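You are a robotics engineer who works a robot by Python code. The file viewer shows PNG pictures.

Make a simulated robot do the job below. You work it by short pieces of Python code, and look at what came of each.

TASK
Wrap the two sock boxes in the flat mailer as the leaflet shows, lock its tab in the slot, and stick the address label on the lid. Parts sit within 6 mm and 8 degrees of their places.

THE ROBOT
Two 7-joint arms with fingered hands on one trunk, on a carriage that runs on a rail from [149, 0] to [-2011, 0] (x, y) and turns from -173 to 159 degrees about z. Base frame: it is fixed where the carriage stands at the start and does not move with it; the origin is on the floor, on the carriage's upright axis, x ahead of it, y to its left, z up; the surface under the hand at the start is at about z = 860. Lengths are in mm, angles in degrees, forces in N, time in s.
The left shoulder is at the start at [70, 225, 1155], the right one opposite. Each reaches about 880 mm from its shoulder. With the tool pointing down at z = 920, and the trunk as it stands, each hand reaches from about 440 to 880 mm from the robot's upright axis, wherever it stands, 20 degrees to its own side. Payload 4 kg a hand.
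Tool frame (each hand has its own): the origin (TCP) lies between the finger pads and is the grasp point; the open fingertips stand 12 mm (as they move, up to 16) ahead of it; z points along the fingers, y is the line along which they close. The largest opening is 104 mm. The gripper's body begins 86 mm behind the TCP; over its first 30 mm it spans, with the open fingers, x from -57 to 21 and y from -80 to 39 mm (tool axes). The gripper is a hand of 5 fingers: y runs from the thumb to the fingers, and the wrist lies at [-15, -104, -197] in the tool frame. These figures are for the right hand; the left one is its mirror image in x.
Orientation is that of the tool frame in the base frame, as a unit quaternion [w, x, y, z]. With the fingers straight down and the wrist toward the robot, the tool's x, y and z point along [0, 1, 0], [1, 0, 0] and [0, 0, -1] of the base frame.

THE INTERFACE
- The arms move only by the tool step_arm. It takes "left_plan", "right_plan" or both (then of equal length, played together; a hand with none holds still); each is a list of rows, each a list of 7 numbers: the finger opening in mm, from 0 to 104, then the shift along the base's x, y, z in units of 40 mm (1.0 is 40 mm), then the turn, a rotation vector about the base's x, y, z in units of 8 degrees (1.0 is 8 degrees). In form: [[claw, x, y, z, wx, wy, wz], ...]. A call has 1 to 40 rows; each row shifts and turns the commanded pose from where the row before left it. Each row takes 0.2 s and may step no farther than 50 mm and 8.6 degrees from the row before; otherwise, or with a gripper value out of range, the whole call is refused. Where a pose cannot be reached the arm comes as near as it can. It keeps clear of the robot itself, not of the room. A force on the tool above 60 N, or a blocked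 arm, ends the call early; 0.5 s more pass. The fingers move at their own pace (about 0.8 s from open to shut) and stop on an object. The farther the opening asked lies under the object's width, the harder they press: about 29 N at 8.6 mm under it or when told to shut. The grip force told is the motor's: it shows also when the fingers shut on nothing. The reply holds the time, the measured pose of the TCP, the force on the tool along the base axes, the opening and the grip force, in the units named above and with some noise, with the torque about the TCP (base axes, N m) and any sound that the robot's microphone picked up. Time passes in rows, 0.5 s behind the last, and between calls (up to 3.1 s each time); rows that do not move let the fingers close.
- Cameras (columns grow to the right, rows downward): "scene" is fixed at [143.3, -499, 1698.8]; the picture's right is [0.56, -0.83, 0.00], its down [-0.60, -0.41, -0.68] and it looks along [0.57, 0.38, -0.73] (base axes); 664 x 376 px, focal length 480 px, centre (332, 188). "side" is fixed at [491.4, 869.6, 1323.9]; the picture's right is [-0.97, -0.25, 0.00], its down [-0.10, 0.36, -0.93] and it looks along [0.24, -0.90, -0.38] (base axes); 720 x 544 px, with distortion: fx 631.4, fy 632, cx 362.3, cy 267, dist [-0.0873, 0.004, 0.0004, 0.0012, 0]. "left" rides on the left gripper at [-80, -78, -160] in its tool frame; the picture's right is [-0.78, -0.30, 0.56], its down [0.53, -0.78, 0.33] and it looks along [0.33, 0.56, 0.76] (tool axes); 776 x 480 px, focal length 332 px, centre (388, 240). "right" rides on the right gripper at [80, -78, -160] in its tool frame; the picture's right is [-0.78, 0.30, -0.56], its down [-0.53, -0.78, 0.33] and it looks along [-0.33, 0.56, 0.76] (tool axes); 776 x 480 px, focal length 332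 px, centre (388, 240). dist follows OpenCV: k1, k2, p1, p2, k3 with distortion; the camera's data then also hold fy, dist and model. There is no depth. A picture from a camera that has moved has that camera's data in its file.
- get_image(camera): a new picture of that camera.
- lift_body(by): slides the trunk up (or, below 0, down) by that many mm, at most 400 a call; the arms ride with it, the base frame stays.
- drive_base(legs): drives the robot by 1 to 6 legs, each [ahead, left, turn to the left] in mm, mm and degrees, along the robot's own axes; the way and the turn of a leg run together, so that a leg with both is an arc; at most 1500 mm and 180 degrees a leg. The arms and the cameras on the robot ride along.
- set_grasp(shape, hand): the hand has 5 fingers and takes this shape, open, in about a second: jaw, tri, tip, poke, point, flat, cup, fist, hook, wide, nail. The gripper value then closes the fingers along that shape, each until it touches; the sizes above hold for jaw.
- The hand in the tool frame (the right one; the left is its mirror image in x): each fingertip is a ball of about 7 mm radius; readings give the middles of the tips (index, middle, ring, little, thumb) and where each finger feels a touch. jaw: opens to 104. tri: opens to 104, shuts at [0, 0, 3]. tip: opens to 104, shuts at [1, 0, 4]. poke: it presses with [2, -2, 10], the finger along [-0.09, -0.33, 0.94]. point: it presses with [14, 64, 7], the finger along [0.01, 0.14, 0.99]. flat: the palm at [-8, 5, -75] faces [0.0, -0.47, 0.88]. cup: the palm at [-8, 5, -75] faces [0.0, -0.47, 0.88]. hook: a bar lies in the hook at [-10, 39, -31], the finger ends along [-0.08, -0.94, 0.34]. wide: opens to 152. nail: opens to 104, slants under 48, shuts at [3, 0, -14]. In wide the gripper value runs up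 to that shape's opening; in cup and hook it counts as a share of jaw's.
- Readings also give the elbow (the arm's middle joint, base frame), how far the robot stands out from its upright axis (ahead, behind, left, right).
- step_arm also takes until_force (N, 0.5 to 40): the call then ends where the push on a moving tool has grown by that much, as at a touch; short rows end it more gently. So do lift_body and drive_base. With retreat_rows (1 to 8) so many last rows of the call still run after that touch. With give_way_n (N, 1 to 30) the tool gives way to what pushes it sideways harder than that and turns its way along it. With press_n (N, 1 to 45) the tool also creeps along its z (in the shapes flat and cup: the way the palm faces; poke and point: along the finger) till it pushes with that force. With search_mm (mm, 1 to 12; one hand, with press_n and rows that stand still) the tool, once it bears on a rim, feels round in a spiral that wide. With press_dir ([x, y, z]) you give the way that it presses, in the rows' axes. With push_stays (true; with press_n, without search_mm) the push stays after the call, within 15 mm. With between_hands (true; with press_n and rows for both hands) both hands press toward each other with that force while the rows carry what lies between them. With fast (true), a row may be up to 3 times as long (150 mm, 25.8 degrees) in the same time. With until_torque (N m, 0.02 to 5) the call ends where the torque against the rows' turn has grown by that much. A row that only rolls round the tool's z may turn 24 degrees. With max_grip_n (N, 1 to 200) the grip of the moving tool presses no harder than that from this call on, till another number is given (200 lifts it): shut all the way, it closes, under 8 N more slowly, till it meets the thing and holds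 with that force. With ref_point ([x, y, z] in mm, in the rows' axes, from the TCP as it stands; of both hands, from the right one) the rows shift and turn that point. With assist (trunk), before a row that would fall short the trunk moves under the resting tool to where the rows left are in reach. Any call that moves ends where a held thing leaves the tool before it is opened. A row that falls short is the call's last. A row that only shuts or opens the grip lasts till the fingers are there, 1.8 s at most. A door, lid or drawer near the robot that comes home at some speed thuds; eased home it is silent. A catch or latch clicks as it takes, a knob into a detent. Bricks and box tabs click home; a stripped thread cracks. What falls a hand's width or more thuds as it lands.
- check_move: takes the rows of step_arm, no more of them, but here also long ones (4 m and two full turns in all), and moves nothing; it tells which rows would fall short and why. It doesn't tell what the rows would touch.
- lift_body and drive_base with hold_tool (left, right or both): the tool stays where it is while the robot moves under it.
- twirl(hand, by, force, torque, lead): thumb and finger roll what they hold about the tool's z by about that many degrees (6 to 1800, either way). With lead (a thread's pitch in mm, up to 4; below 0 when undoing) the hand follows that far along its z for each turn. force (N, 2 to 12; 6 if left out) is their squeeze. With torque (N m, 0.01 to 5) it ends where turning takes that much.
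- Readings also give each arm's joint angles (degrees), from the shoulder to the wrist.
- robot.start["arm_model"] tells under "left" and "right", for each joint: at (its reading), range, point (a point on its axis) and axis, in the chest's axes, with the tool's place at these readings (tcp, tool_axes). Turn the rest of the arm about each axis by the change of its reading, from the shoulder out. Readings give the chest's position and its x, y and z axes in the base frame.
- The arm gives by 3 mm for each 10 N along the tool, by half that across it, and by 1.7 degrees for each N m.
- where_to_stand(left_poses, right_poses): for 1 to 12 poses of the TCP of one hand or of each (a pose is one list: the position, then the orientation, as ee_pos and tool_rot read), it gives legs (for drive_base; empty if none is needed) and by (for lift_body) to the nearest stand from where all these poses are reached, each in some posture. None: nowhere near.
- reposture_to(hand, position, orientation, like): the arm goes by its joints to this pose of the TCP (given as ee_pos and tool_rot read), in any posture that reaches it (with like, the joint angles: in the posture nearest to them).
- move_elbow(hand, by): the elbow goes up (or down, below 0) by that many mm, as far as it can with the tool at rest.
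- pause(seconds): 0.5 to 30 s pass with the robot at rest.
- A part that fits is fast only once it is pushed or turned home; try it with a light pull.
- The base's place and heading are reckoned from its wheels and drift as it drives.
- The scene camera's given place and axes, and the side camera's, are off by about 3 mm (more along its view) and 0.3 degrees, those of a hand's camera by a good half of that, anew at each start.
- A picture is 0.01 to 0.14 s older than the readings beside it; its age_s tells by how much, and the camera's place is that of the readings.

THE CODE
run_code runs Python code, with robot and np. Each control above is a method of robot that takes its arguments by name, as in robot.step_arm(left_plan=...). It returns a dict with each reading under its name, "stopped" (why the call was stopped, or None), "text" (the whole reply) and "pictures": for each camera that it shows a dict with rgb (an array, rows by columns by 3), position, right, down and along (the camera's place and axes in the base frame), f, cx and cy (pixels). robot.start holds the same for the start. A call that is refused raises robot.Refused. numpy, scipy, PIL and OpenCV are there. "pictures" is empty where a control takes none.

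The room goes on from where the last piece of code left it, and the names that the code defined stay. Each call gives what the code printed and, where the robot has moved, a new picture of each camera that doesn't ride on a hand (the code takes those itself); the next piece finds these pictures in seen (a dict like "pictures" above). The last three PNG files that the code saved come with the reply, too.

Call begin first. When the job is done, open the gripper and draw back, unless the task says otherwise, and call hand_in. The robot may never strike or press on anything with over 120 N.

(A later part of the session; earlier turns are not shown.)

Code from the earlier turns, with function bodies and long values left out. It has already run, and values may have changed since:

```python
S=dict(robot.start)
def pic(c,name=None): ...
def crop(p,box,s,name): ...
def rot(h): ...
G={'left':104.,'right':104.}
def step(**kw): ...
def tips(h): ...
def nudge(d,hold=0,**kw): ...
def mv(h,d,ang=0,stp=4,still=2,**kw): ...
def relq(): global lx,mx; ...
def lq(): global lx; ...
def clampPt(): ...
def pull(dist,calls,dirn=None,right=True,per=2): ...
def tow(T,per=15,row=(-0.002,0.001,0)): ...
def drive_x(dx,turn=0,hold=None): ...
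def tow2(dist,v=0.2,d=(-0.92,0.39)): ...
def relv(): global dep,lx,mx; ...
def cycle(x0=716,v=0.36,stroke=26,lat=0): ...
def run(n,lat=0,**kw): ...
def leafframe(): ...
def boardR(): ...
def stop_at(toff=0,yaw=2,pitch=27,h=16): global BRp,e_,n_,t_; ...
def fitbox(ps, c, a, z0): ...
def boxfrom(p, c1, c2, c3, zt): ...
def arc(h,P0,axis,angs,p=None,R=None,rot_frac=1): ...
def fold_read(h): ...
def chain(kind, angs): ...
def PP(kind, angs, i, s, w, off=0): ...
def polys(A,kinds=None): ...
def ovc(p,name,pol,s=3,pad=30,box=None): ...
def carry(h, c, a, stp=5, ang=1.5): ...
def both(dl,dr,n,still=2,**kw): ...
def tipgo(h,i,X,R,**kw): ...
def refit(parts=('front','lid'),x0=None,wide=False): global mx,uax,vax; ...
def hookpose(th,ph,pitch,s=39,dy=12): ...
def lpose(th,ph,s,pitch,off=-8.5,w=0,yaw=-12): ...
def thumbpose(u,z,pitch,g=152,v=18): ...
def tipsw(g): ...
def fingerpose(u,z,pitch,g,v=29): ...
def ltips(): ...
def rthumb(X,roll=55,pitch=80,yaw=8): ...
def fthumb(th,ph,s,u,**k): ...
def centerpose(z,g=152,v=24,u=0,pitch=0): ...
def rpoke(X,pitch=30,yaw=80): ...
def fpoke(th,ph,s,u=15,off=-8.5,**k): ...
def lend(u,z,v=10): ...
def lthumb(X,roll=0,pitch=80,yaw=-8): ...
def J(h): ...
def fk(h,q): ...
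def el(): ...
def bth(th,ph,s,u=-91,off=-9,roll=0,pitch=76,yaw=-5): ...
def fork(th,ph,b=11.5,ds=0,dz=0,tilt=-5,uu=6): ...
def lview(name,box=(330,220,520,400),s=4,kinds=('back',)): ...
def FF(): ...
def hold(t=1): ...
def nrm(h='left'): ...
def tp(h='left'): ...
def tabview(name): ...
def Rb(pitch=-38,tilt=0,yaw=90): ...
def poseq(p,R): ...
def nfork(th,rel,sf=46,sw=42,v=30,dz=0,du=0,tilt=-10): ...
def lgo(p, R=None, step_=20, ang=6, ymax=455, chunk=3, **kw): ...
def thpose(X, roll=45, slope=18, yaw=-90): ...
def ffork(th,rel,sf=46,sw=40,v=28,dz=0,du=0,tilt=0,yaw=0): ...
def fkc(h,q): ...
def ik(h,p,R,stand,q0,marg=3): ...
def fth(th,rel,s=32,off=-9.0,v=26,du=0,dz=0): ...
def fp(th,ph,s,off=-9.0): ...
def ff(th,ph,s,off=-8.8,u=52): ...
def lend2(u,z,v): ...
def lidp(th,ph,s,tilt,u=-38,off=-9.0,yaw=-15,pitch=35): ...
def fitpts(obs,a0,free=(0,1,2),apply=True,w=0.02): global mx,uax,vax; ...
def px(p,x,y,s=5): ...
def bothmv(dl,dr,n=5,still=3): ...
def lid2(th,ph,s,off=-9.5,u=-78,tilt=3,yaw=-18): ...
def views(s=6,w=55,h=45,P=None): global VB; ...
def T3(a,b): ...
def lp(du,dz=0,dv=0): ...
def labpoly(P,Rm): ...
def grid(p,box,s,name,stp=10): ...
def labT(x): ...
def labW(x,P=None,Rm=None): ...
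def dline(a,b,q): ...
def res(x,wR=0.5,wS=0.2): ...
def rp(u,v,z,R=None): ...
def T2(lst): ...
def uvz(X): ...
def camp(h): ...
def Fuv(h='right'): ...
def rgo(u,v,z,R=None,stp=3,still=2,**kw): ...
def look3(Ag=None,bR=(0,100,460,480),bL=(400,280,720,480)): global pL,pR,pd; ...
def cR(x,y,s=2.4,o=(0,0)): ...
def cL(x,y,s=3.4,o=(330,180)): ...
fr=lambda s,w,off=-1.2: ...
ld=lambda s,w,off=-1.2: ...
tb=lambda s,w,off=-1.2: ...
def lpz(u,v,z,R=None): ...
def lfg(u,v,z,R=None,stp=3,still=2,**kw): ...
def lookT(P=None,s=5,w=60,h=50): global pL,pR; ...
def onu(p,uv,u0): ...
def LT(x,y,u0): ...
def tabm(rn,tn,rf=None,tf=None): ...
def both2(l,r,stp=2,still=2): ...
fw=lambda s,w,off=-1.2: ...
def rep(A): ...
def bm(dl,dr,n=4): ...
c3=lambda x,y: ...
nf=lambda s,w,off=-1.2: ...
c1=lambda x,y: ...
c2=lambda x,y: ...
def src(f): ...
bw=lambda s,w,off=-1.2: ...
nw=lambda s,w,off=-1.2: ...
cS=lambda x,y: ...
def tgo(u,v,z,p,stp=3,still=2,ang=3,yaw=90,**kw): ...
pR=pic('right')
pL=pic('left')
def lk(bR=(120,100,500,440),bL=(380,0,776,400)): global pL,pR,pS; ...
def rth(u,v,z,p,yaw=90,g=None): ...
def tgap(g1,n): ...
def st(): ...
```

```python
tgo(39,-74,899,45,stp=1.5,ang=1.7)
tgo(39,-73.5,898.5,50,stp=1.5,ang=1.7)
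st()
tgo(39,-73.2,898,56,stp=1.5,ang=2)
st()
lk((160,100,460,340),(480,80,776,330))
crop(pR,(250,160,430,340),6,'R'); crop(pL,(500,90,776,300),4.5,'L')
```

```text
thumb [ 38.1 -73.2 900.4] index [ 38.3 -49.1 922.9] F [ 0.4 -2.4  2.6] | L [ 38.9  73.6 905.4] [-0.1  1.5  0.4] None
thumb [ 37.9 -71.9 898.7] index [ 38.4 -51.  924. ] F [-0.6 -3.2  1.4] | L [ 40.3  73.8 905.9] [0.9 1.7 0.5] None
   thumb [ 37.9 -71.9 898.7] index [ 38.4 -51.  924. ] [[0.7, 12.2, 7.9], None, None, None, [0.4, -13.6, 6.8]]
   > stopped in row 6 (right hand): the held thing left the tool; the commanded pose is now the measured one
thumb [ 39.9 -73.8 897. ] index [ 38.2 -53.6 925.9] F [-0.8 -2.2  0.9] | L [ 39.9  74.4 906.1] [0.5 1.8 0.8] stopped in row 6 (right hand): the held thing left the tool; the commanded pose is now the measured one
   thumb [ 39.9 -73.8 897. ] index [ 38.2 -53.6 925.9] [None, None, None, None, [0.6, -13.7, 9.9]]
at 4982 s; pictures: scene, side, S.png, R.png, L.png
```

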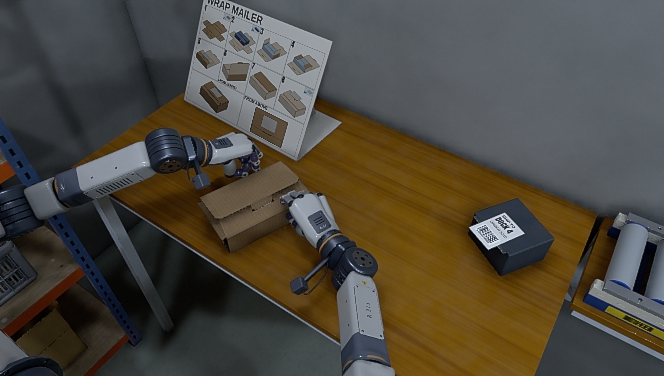

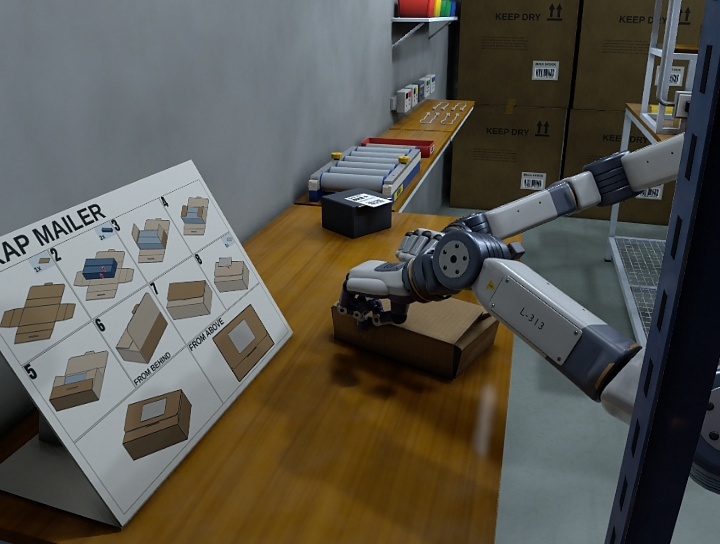

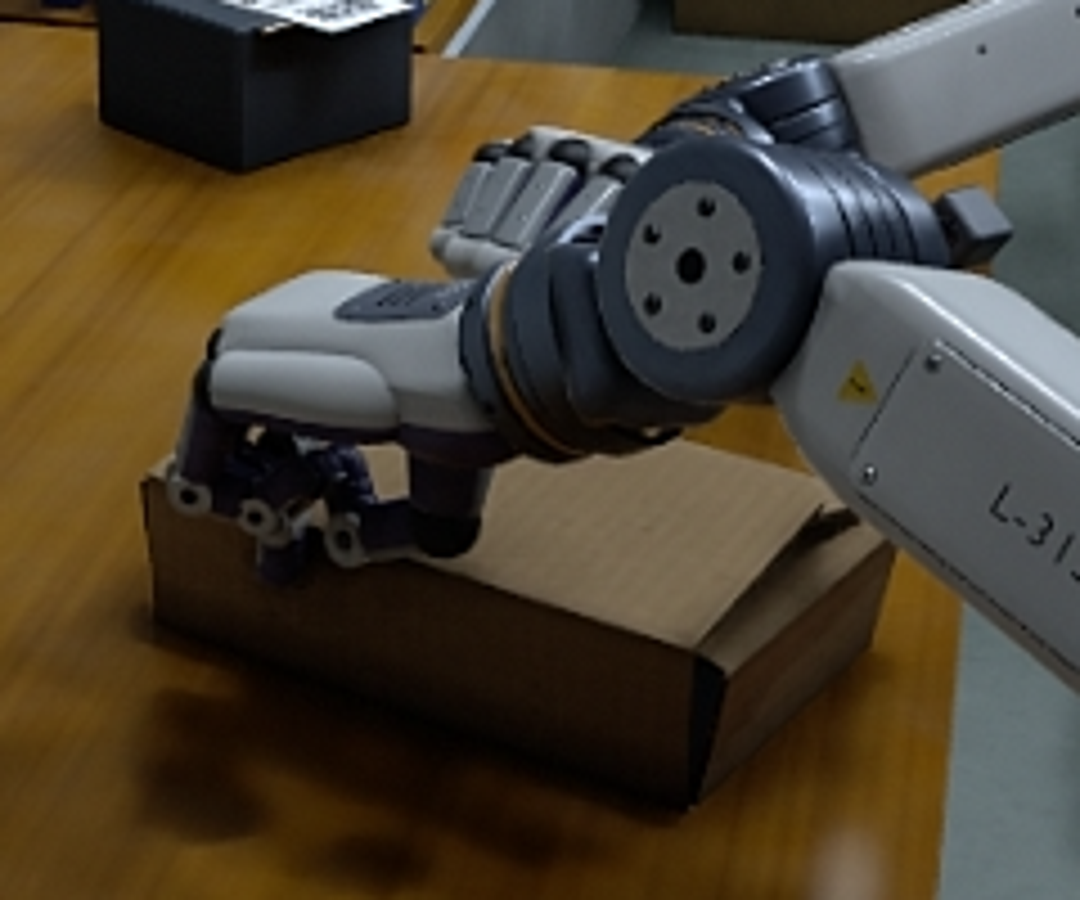

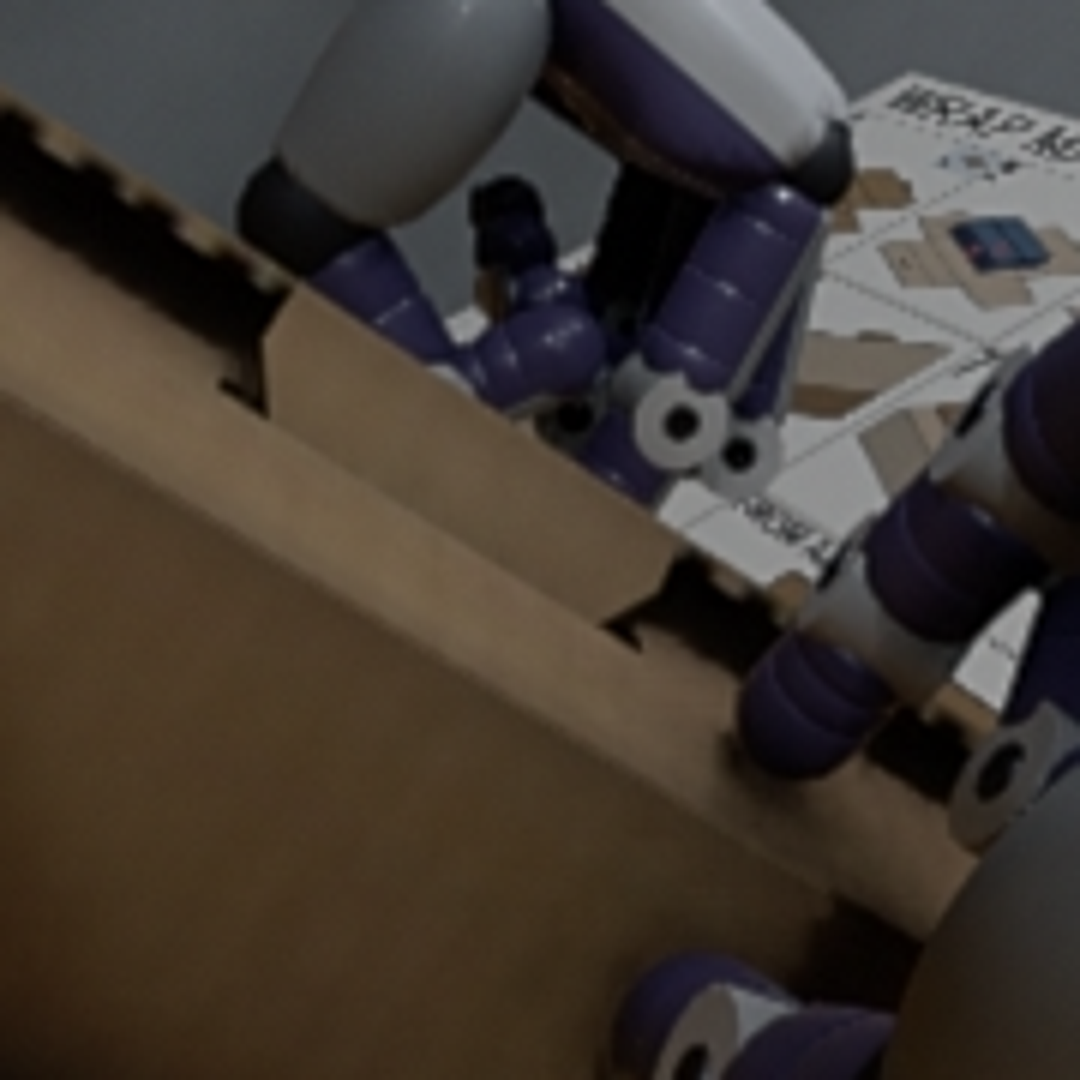

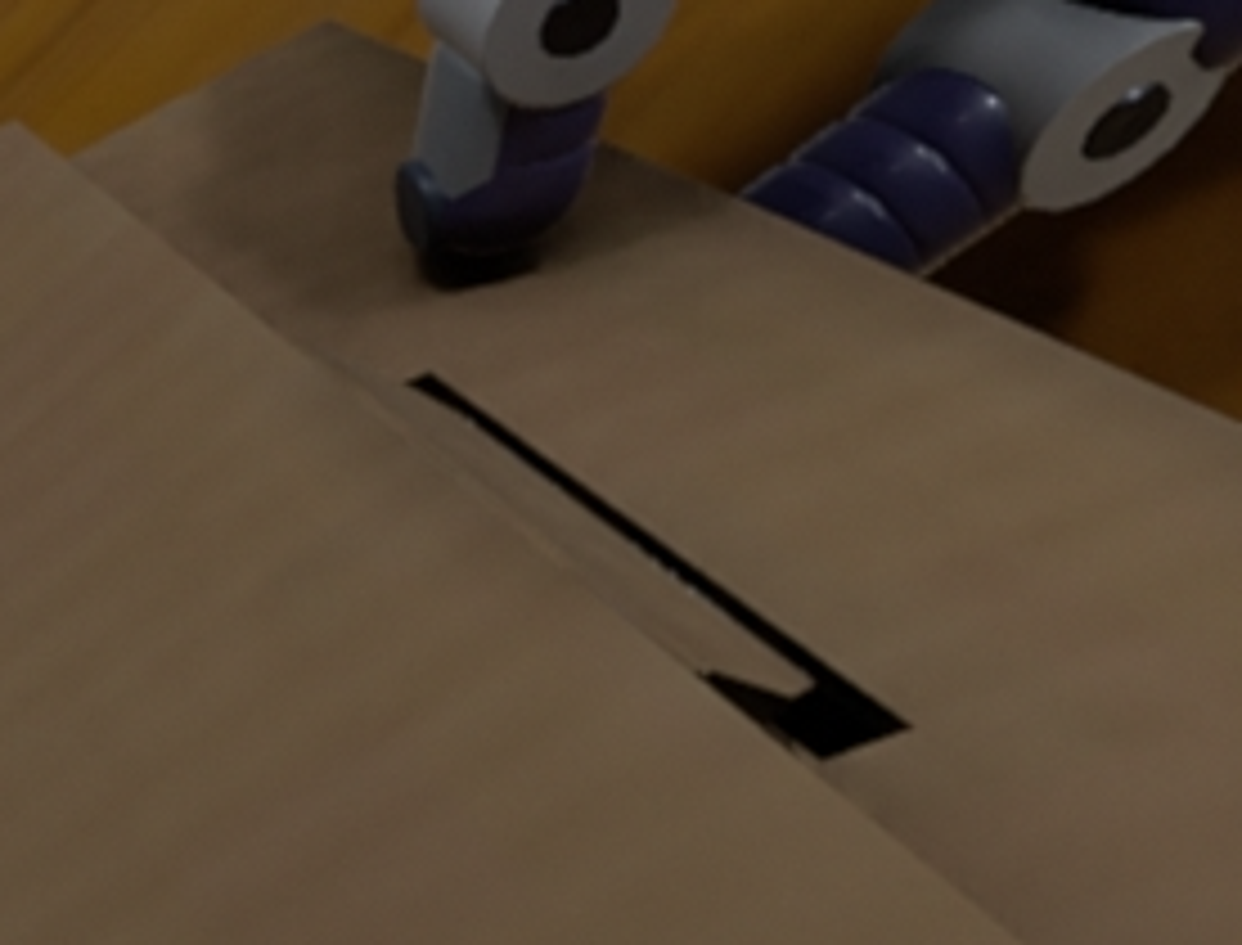

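```python
bm((0,-1,0),(0,1,0),n=1)
def tgap2(g1):
    g0=G['right']; n=int(round(abs(g1-g0)/4)); R=rot('right'); d=R@np.array([0,(g1-g0)/2/n,0])
    rows=[]
    for i in range(n):
        g=g0+(g1-g0)*i/n; gn=g0+(g1-g0)*(i+1)/n
        rows+= [[g]+list(d/40)+[0,0,0],[gn,0,0,0,0,0,0],[gn,0,0,0,0,0,0]]
    r=step(right_plan=[[float(a) for a in rw] for rw in rows]); G['right']=g1
    t=tips('right'); print('thumb',uvz(t[4]),'index',uvz(t[0]),'F',Fuv('right'),'| L',uvz(tips('left')[0]),Fuv('left'),r['stopped'])
tgap2(28); tgap2(40)
pL=pic('left'); crop(pL,(500,60,776,300),4.5,'L0')
tgap2(52); tgap2(60)
lk((160,100,460,340),(480,80,776,330))
crop(pR,(230,170,440,380),5,'R'); crop(pL,(480,0,776,300),4,'L')
```

```text
FL [0.32, 1.39, -0.42] FR [-1.06, -1.01, 0.53] touch [True, False, False, False, False]
   L [ 40.2  74.4 906.2] [-0.2  1.4 -0.4] R [ 38.3 -53.5 925.2] [-0.6 -1.3  0.5] None
thumb [ 39.8 -74.6 897.2] index [ 39.7 -48.9 932.7] F [-0.2 -1.9  0.2] | L [ 35.2  72.4 904.4] [1.1 2.4 0.3] None
thumb [ 40.5 -72.5 895.7] index [ 40.3 -41.8 943. ] F [ 0.1 -1.8  0.4] | L [ 33.7  72.7 905. ] [-0.5  1.4  0.3] None
thumb [ 42.5 -73.5 896.6] index [ 40.9 -34.5 952.1] F [ 0.8 -1.7 -0.2] | L [ 33.6  73.  904.9] [-0.9  1.5  0.3] None
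thumb [ 38.9 -73.7 898.1] index [ 38.9 -30.7 959.7] F [ 0.3 -1.8 -0.1] | L [ 33.4  73.  904.9] [-0.6  1.6  0.1] None
at 4992 s; pictures: scene, side, S.png, R.png, L.png
```

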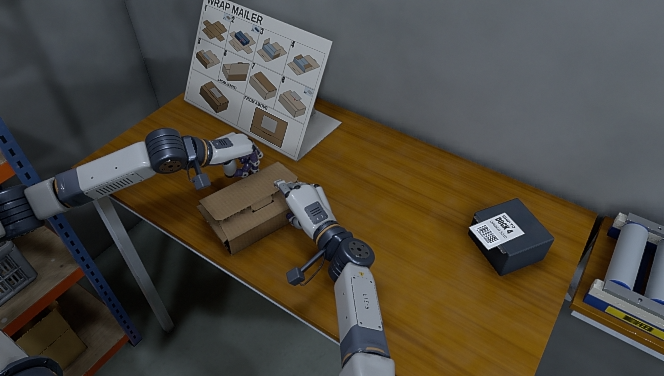

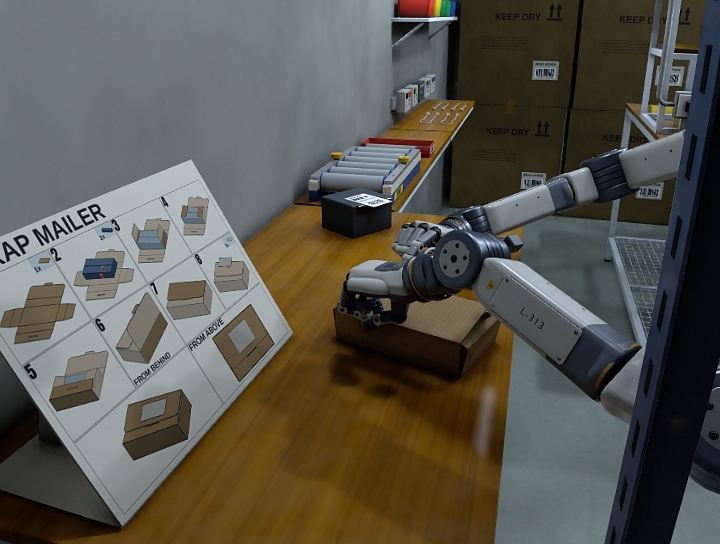

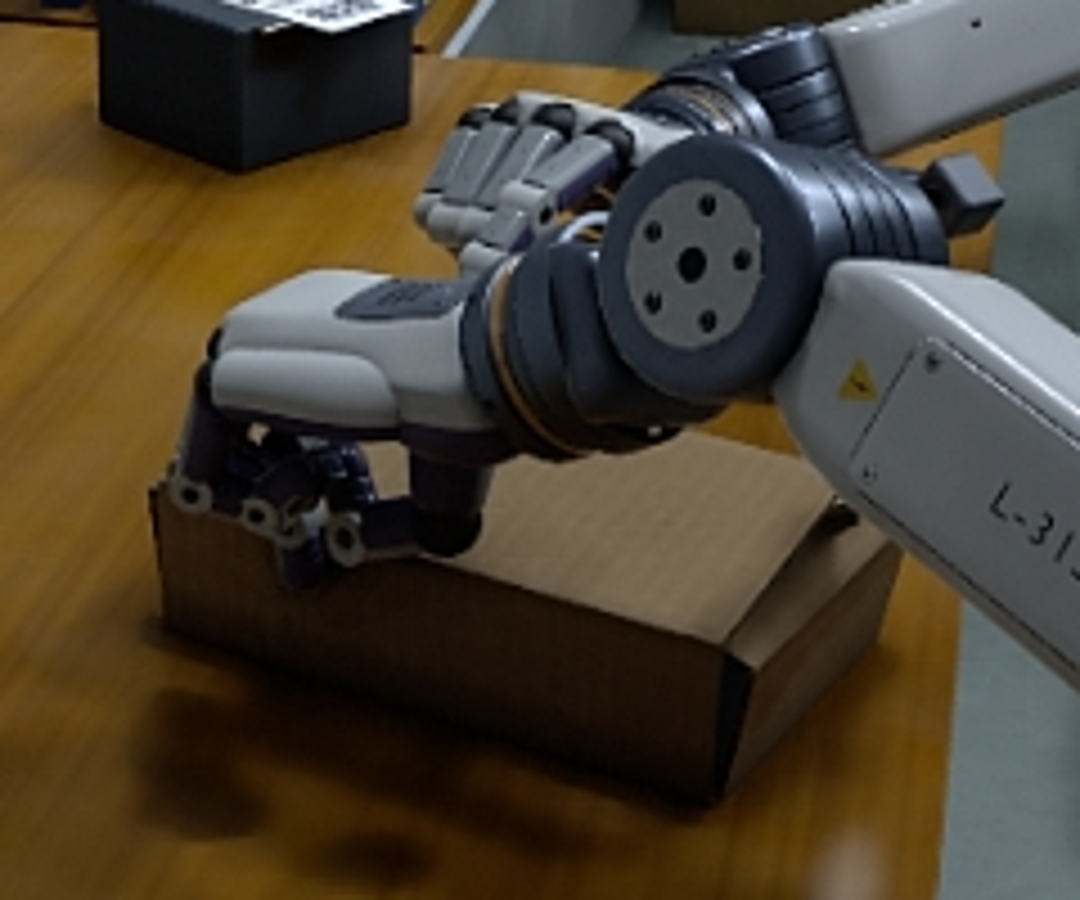

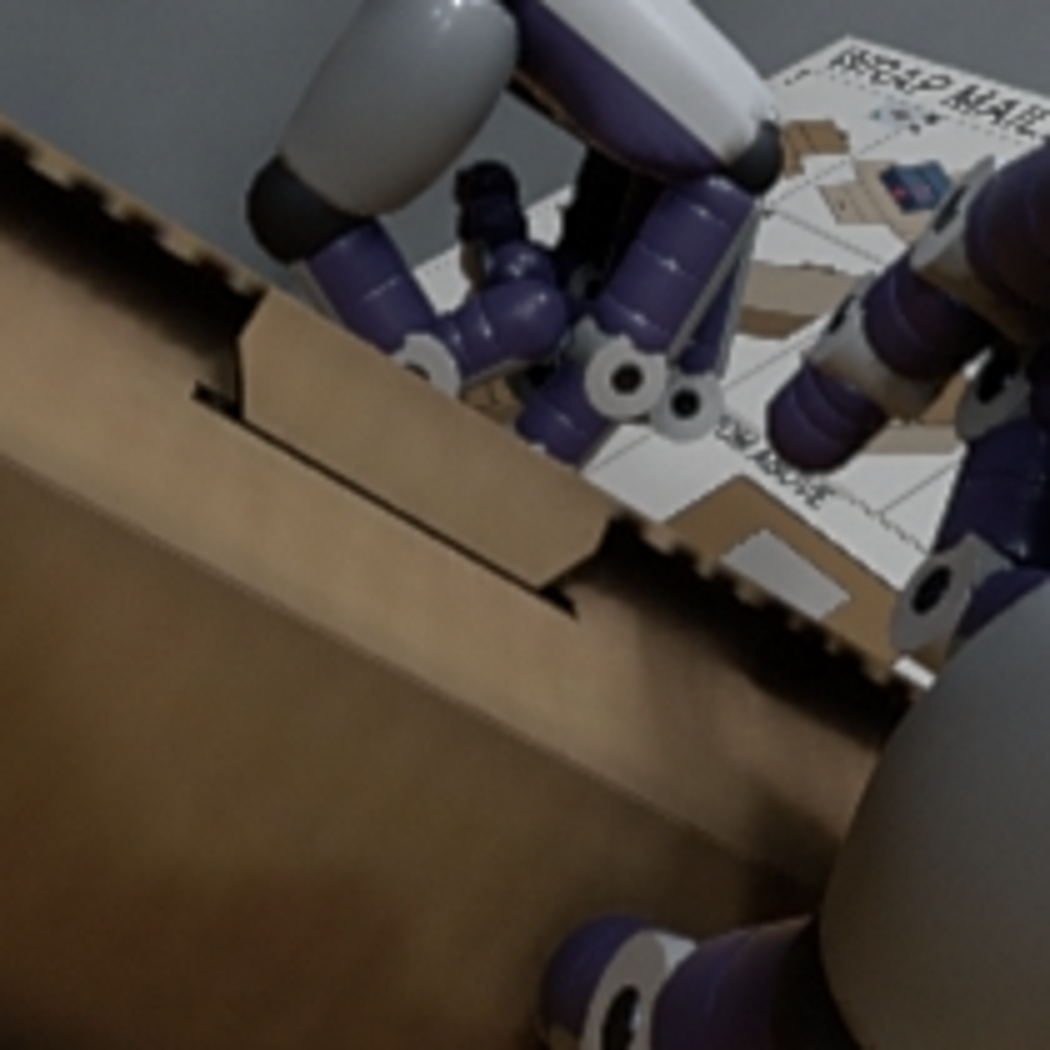

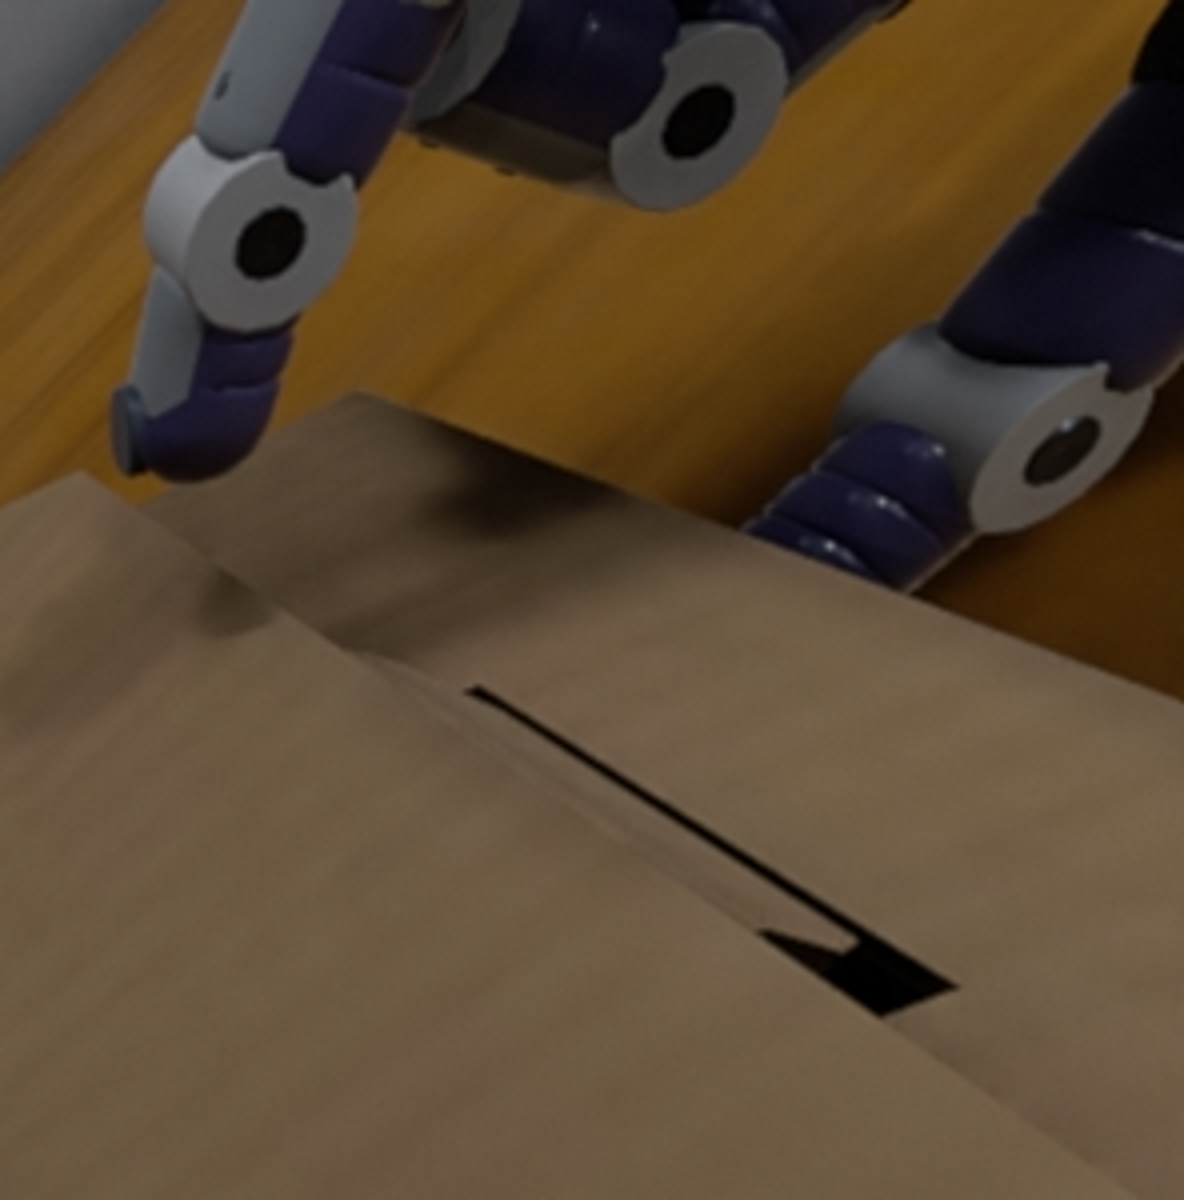

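```python
tgo(38,-73,898,44,stp=2,ang=2.5)
tgo(38,-72.5,898,36,stp=2,ang=2)
pL=pic('left'); crop(pL,(480,40,776,300),4,'L0')
tgo(38,-72,898,31,stp=2,ang=1.5)
st()
lk((160,100,460,340),(480,80,776,330))
crop(pR,(230,170,440,380),5,'R'); crop(pL,(480,40,776,300),4,'L')
```

```text
thumb [ 38.3 -75.  896.8] index [ 38.9 -19.7 949.1] F [ 0.4 -2.3  0.7] | L [ 32.   71.2 905. ] [-0.3  1.7  0.2] None
thumb [ 39.1 -73.  897.8] index [ 39.6 -11.3 942.4] F [ 0.8 -3.8  1. ] | L [ 32.5  72.  904.6] [-0.2  2.8  0.2] None
thumb [ 37.2 -73.3 897.7] index [ 37.3  -9.1 935. ] F [ 0.7 -2.6  1.9] | L [ 30.9  72.1 904.5] [0.1 2.2 0.6] None
   thumb [ 37.2 -73.3 897.7] index [ 37.3  -9.1 935. ] [None, None, None, None, [-0.9, -33.4, 5.8]]
at 4997 s; pictures: scene, side, S.png, R.png, L.png
```

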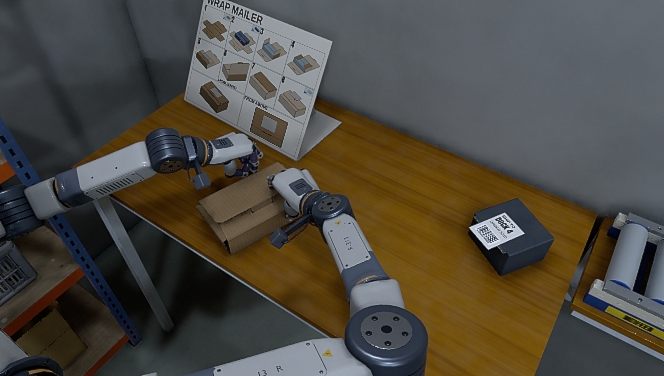

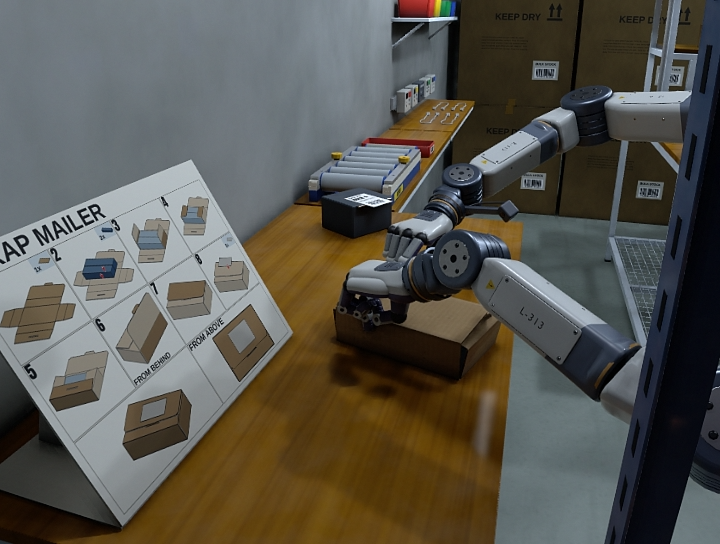

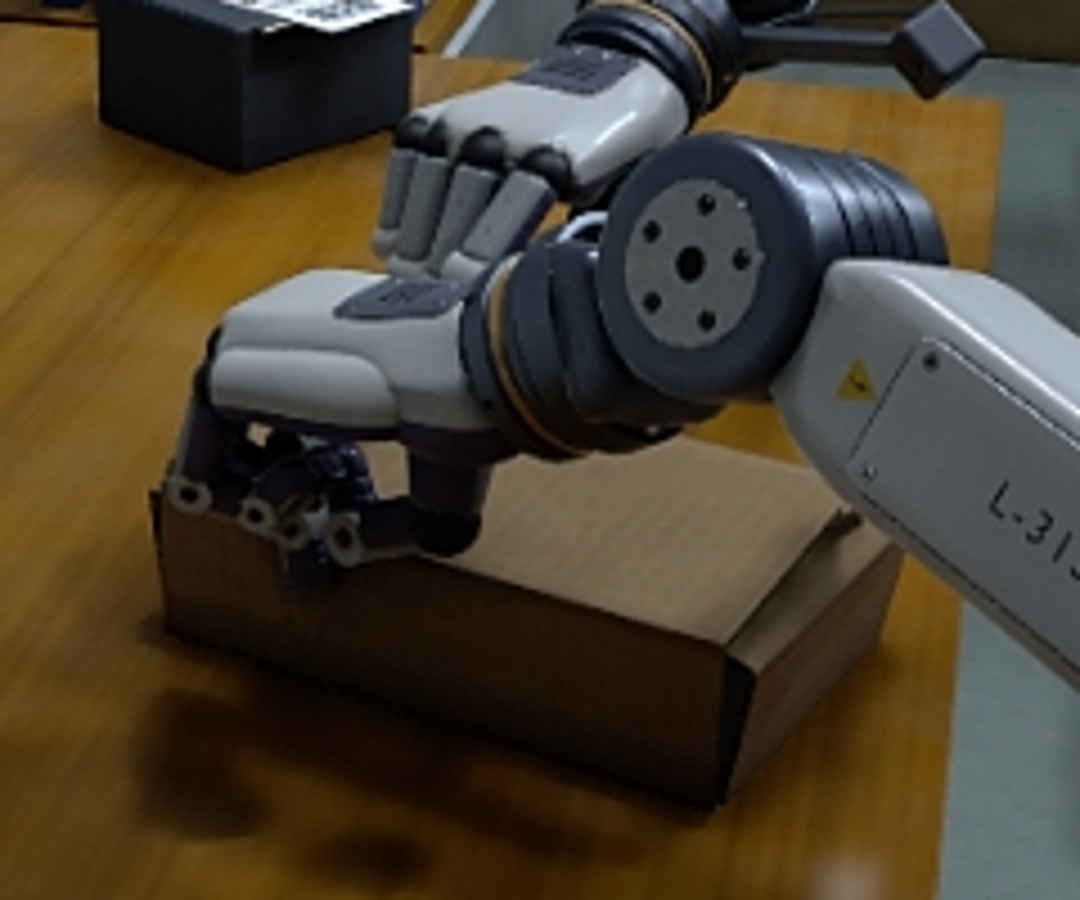

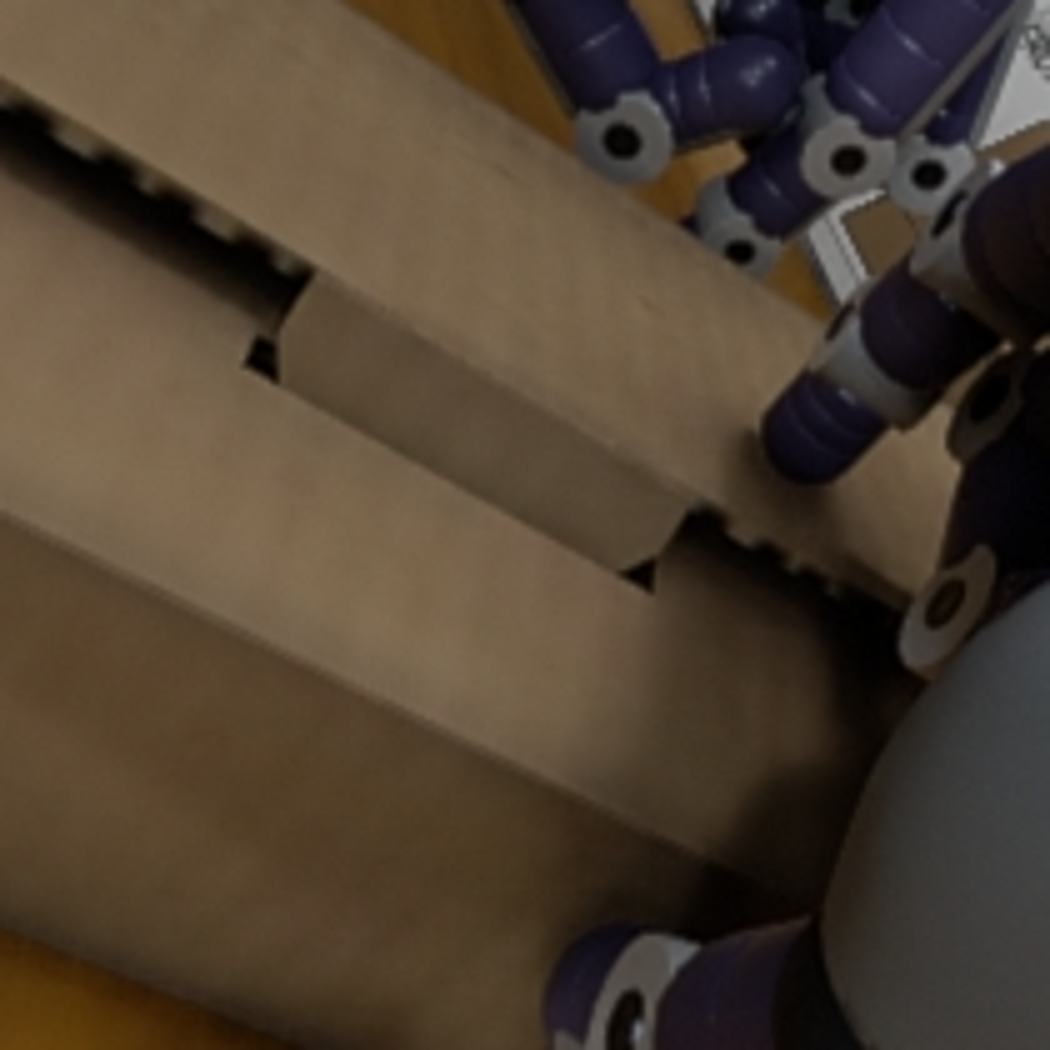

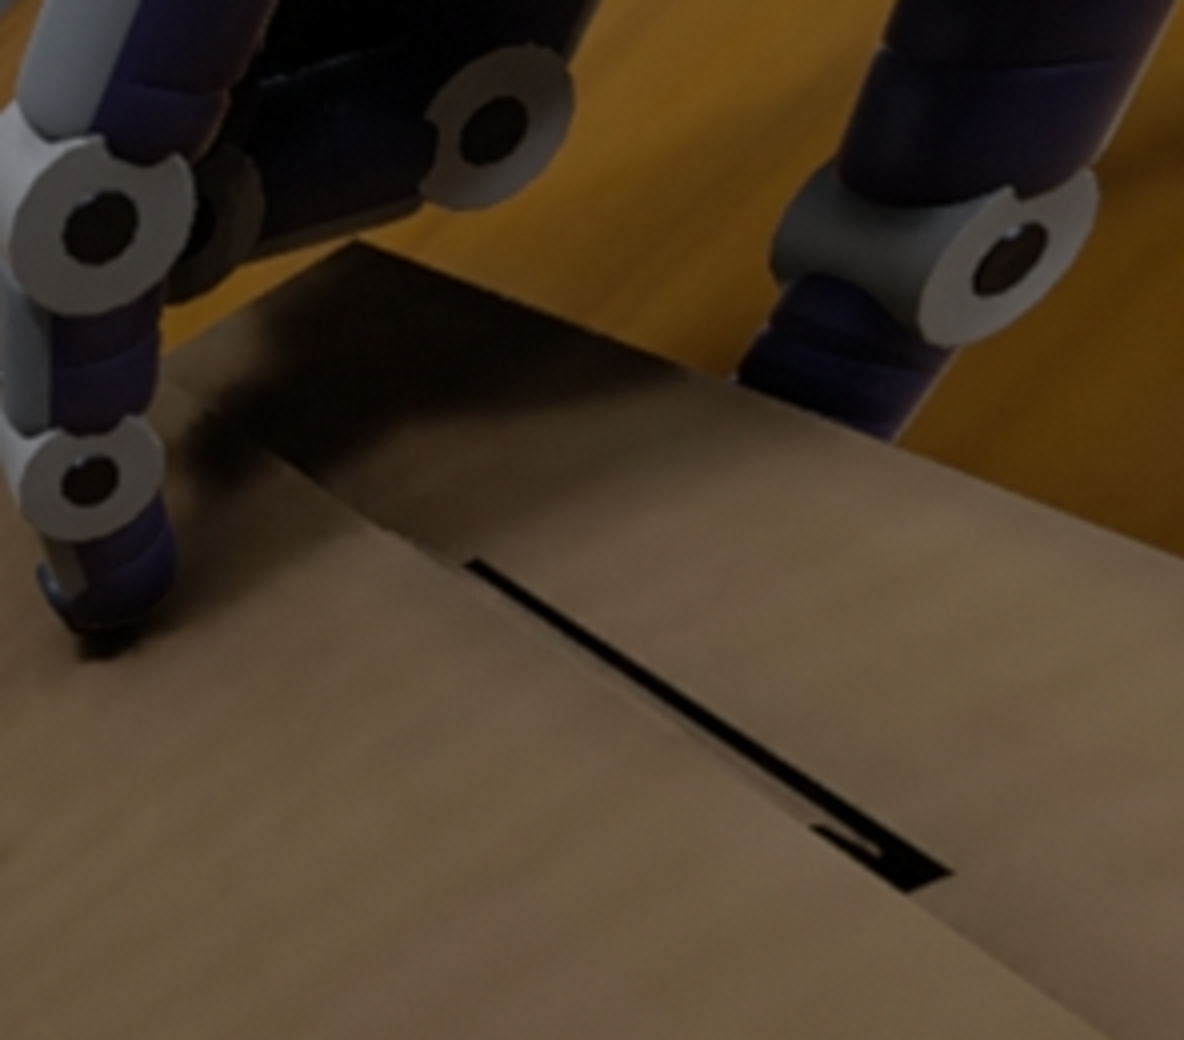

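```python
for p,v in ((27,-71.6),(24.5,-71.2),(22.5,-71),(21,-71)):
    tgo(38,v,898,p,stp=2,ang=1.2); st()
    if Fuv('right')[2]>7: break
lk((160,100,460,340),(480,80,776,330))
crop(pR,(230,170,440,380),5,'R'); crop(pL,(440,40,776,340),3.6,'L')
```

```text
thumb [ 38.1 -74.3 898.1] index [ 38.2  -7.5 930.9] F [-0.1 -2.4  1.7] | L [ 33.8  73.2 907.1] [-0.8  2.1  0.1] None
   thumb [ 38.1 -74.3 898.1] index [ 38.2  -7.5 930.9] [[-0.1, 31.9, 8.6], None, None, None, [-0.5, -33.0, 5.6]]
   > heard: click
thumb [ 37.7 -71.6 896.8] index [ 38.2  -3.5 928.5] F [-0.5 -4.1  4.6] | L [ 33.9  72.8 907.4] [-0.4  2.2 -0.7] None
   thumb [ 37.7 -71.6 896.8] index [ 38.2  -3.5 928.5] [[0.8, 36.4, 10.0], None, None, None, [0.4, -33.8, 4.9]]
thumb [ 37.7 -72.  898.1] index [ 38.4  -2.7 927. ] F [ 0.  -3.3  4.3] | L [ 36.9  71.1 906.6] [-0.   0.6  0.3] None
   thumb [ 37.7 -72.  898.1] index [ 38.4  -2.7 927. ] [[1.8, 37.7, 11.5], None, None, None, [-0.7, -33.9, 5.1]]
thumb [ 37.7 -73.3 898.1] index [ 39.2  -3.5 923.4] F [-0.3 -3.9  5.8] | L [ 40.3  72.5 906.9] [-0.3  0.1  0.4] None
   thumb [ 37.7 -73.3 898.1] index [ 39.2  -3.5 923.4] [[2.6, 38.8, 11.1], None, None, None, [0.0, -32.5, 5.2]]
at 5003 s; pictures: scene, side, S.png, R.png, L.png
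```

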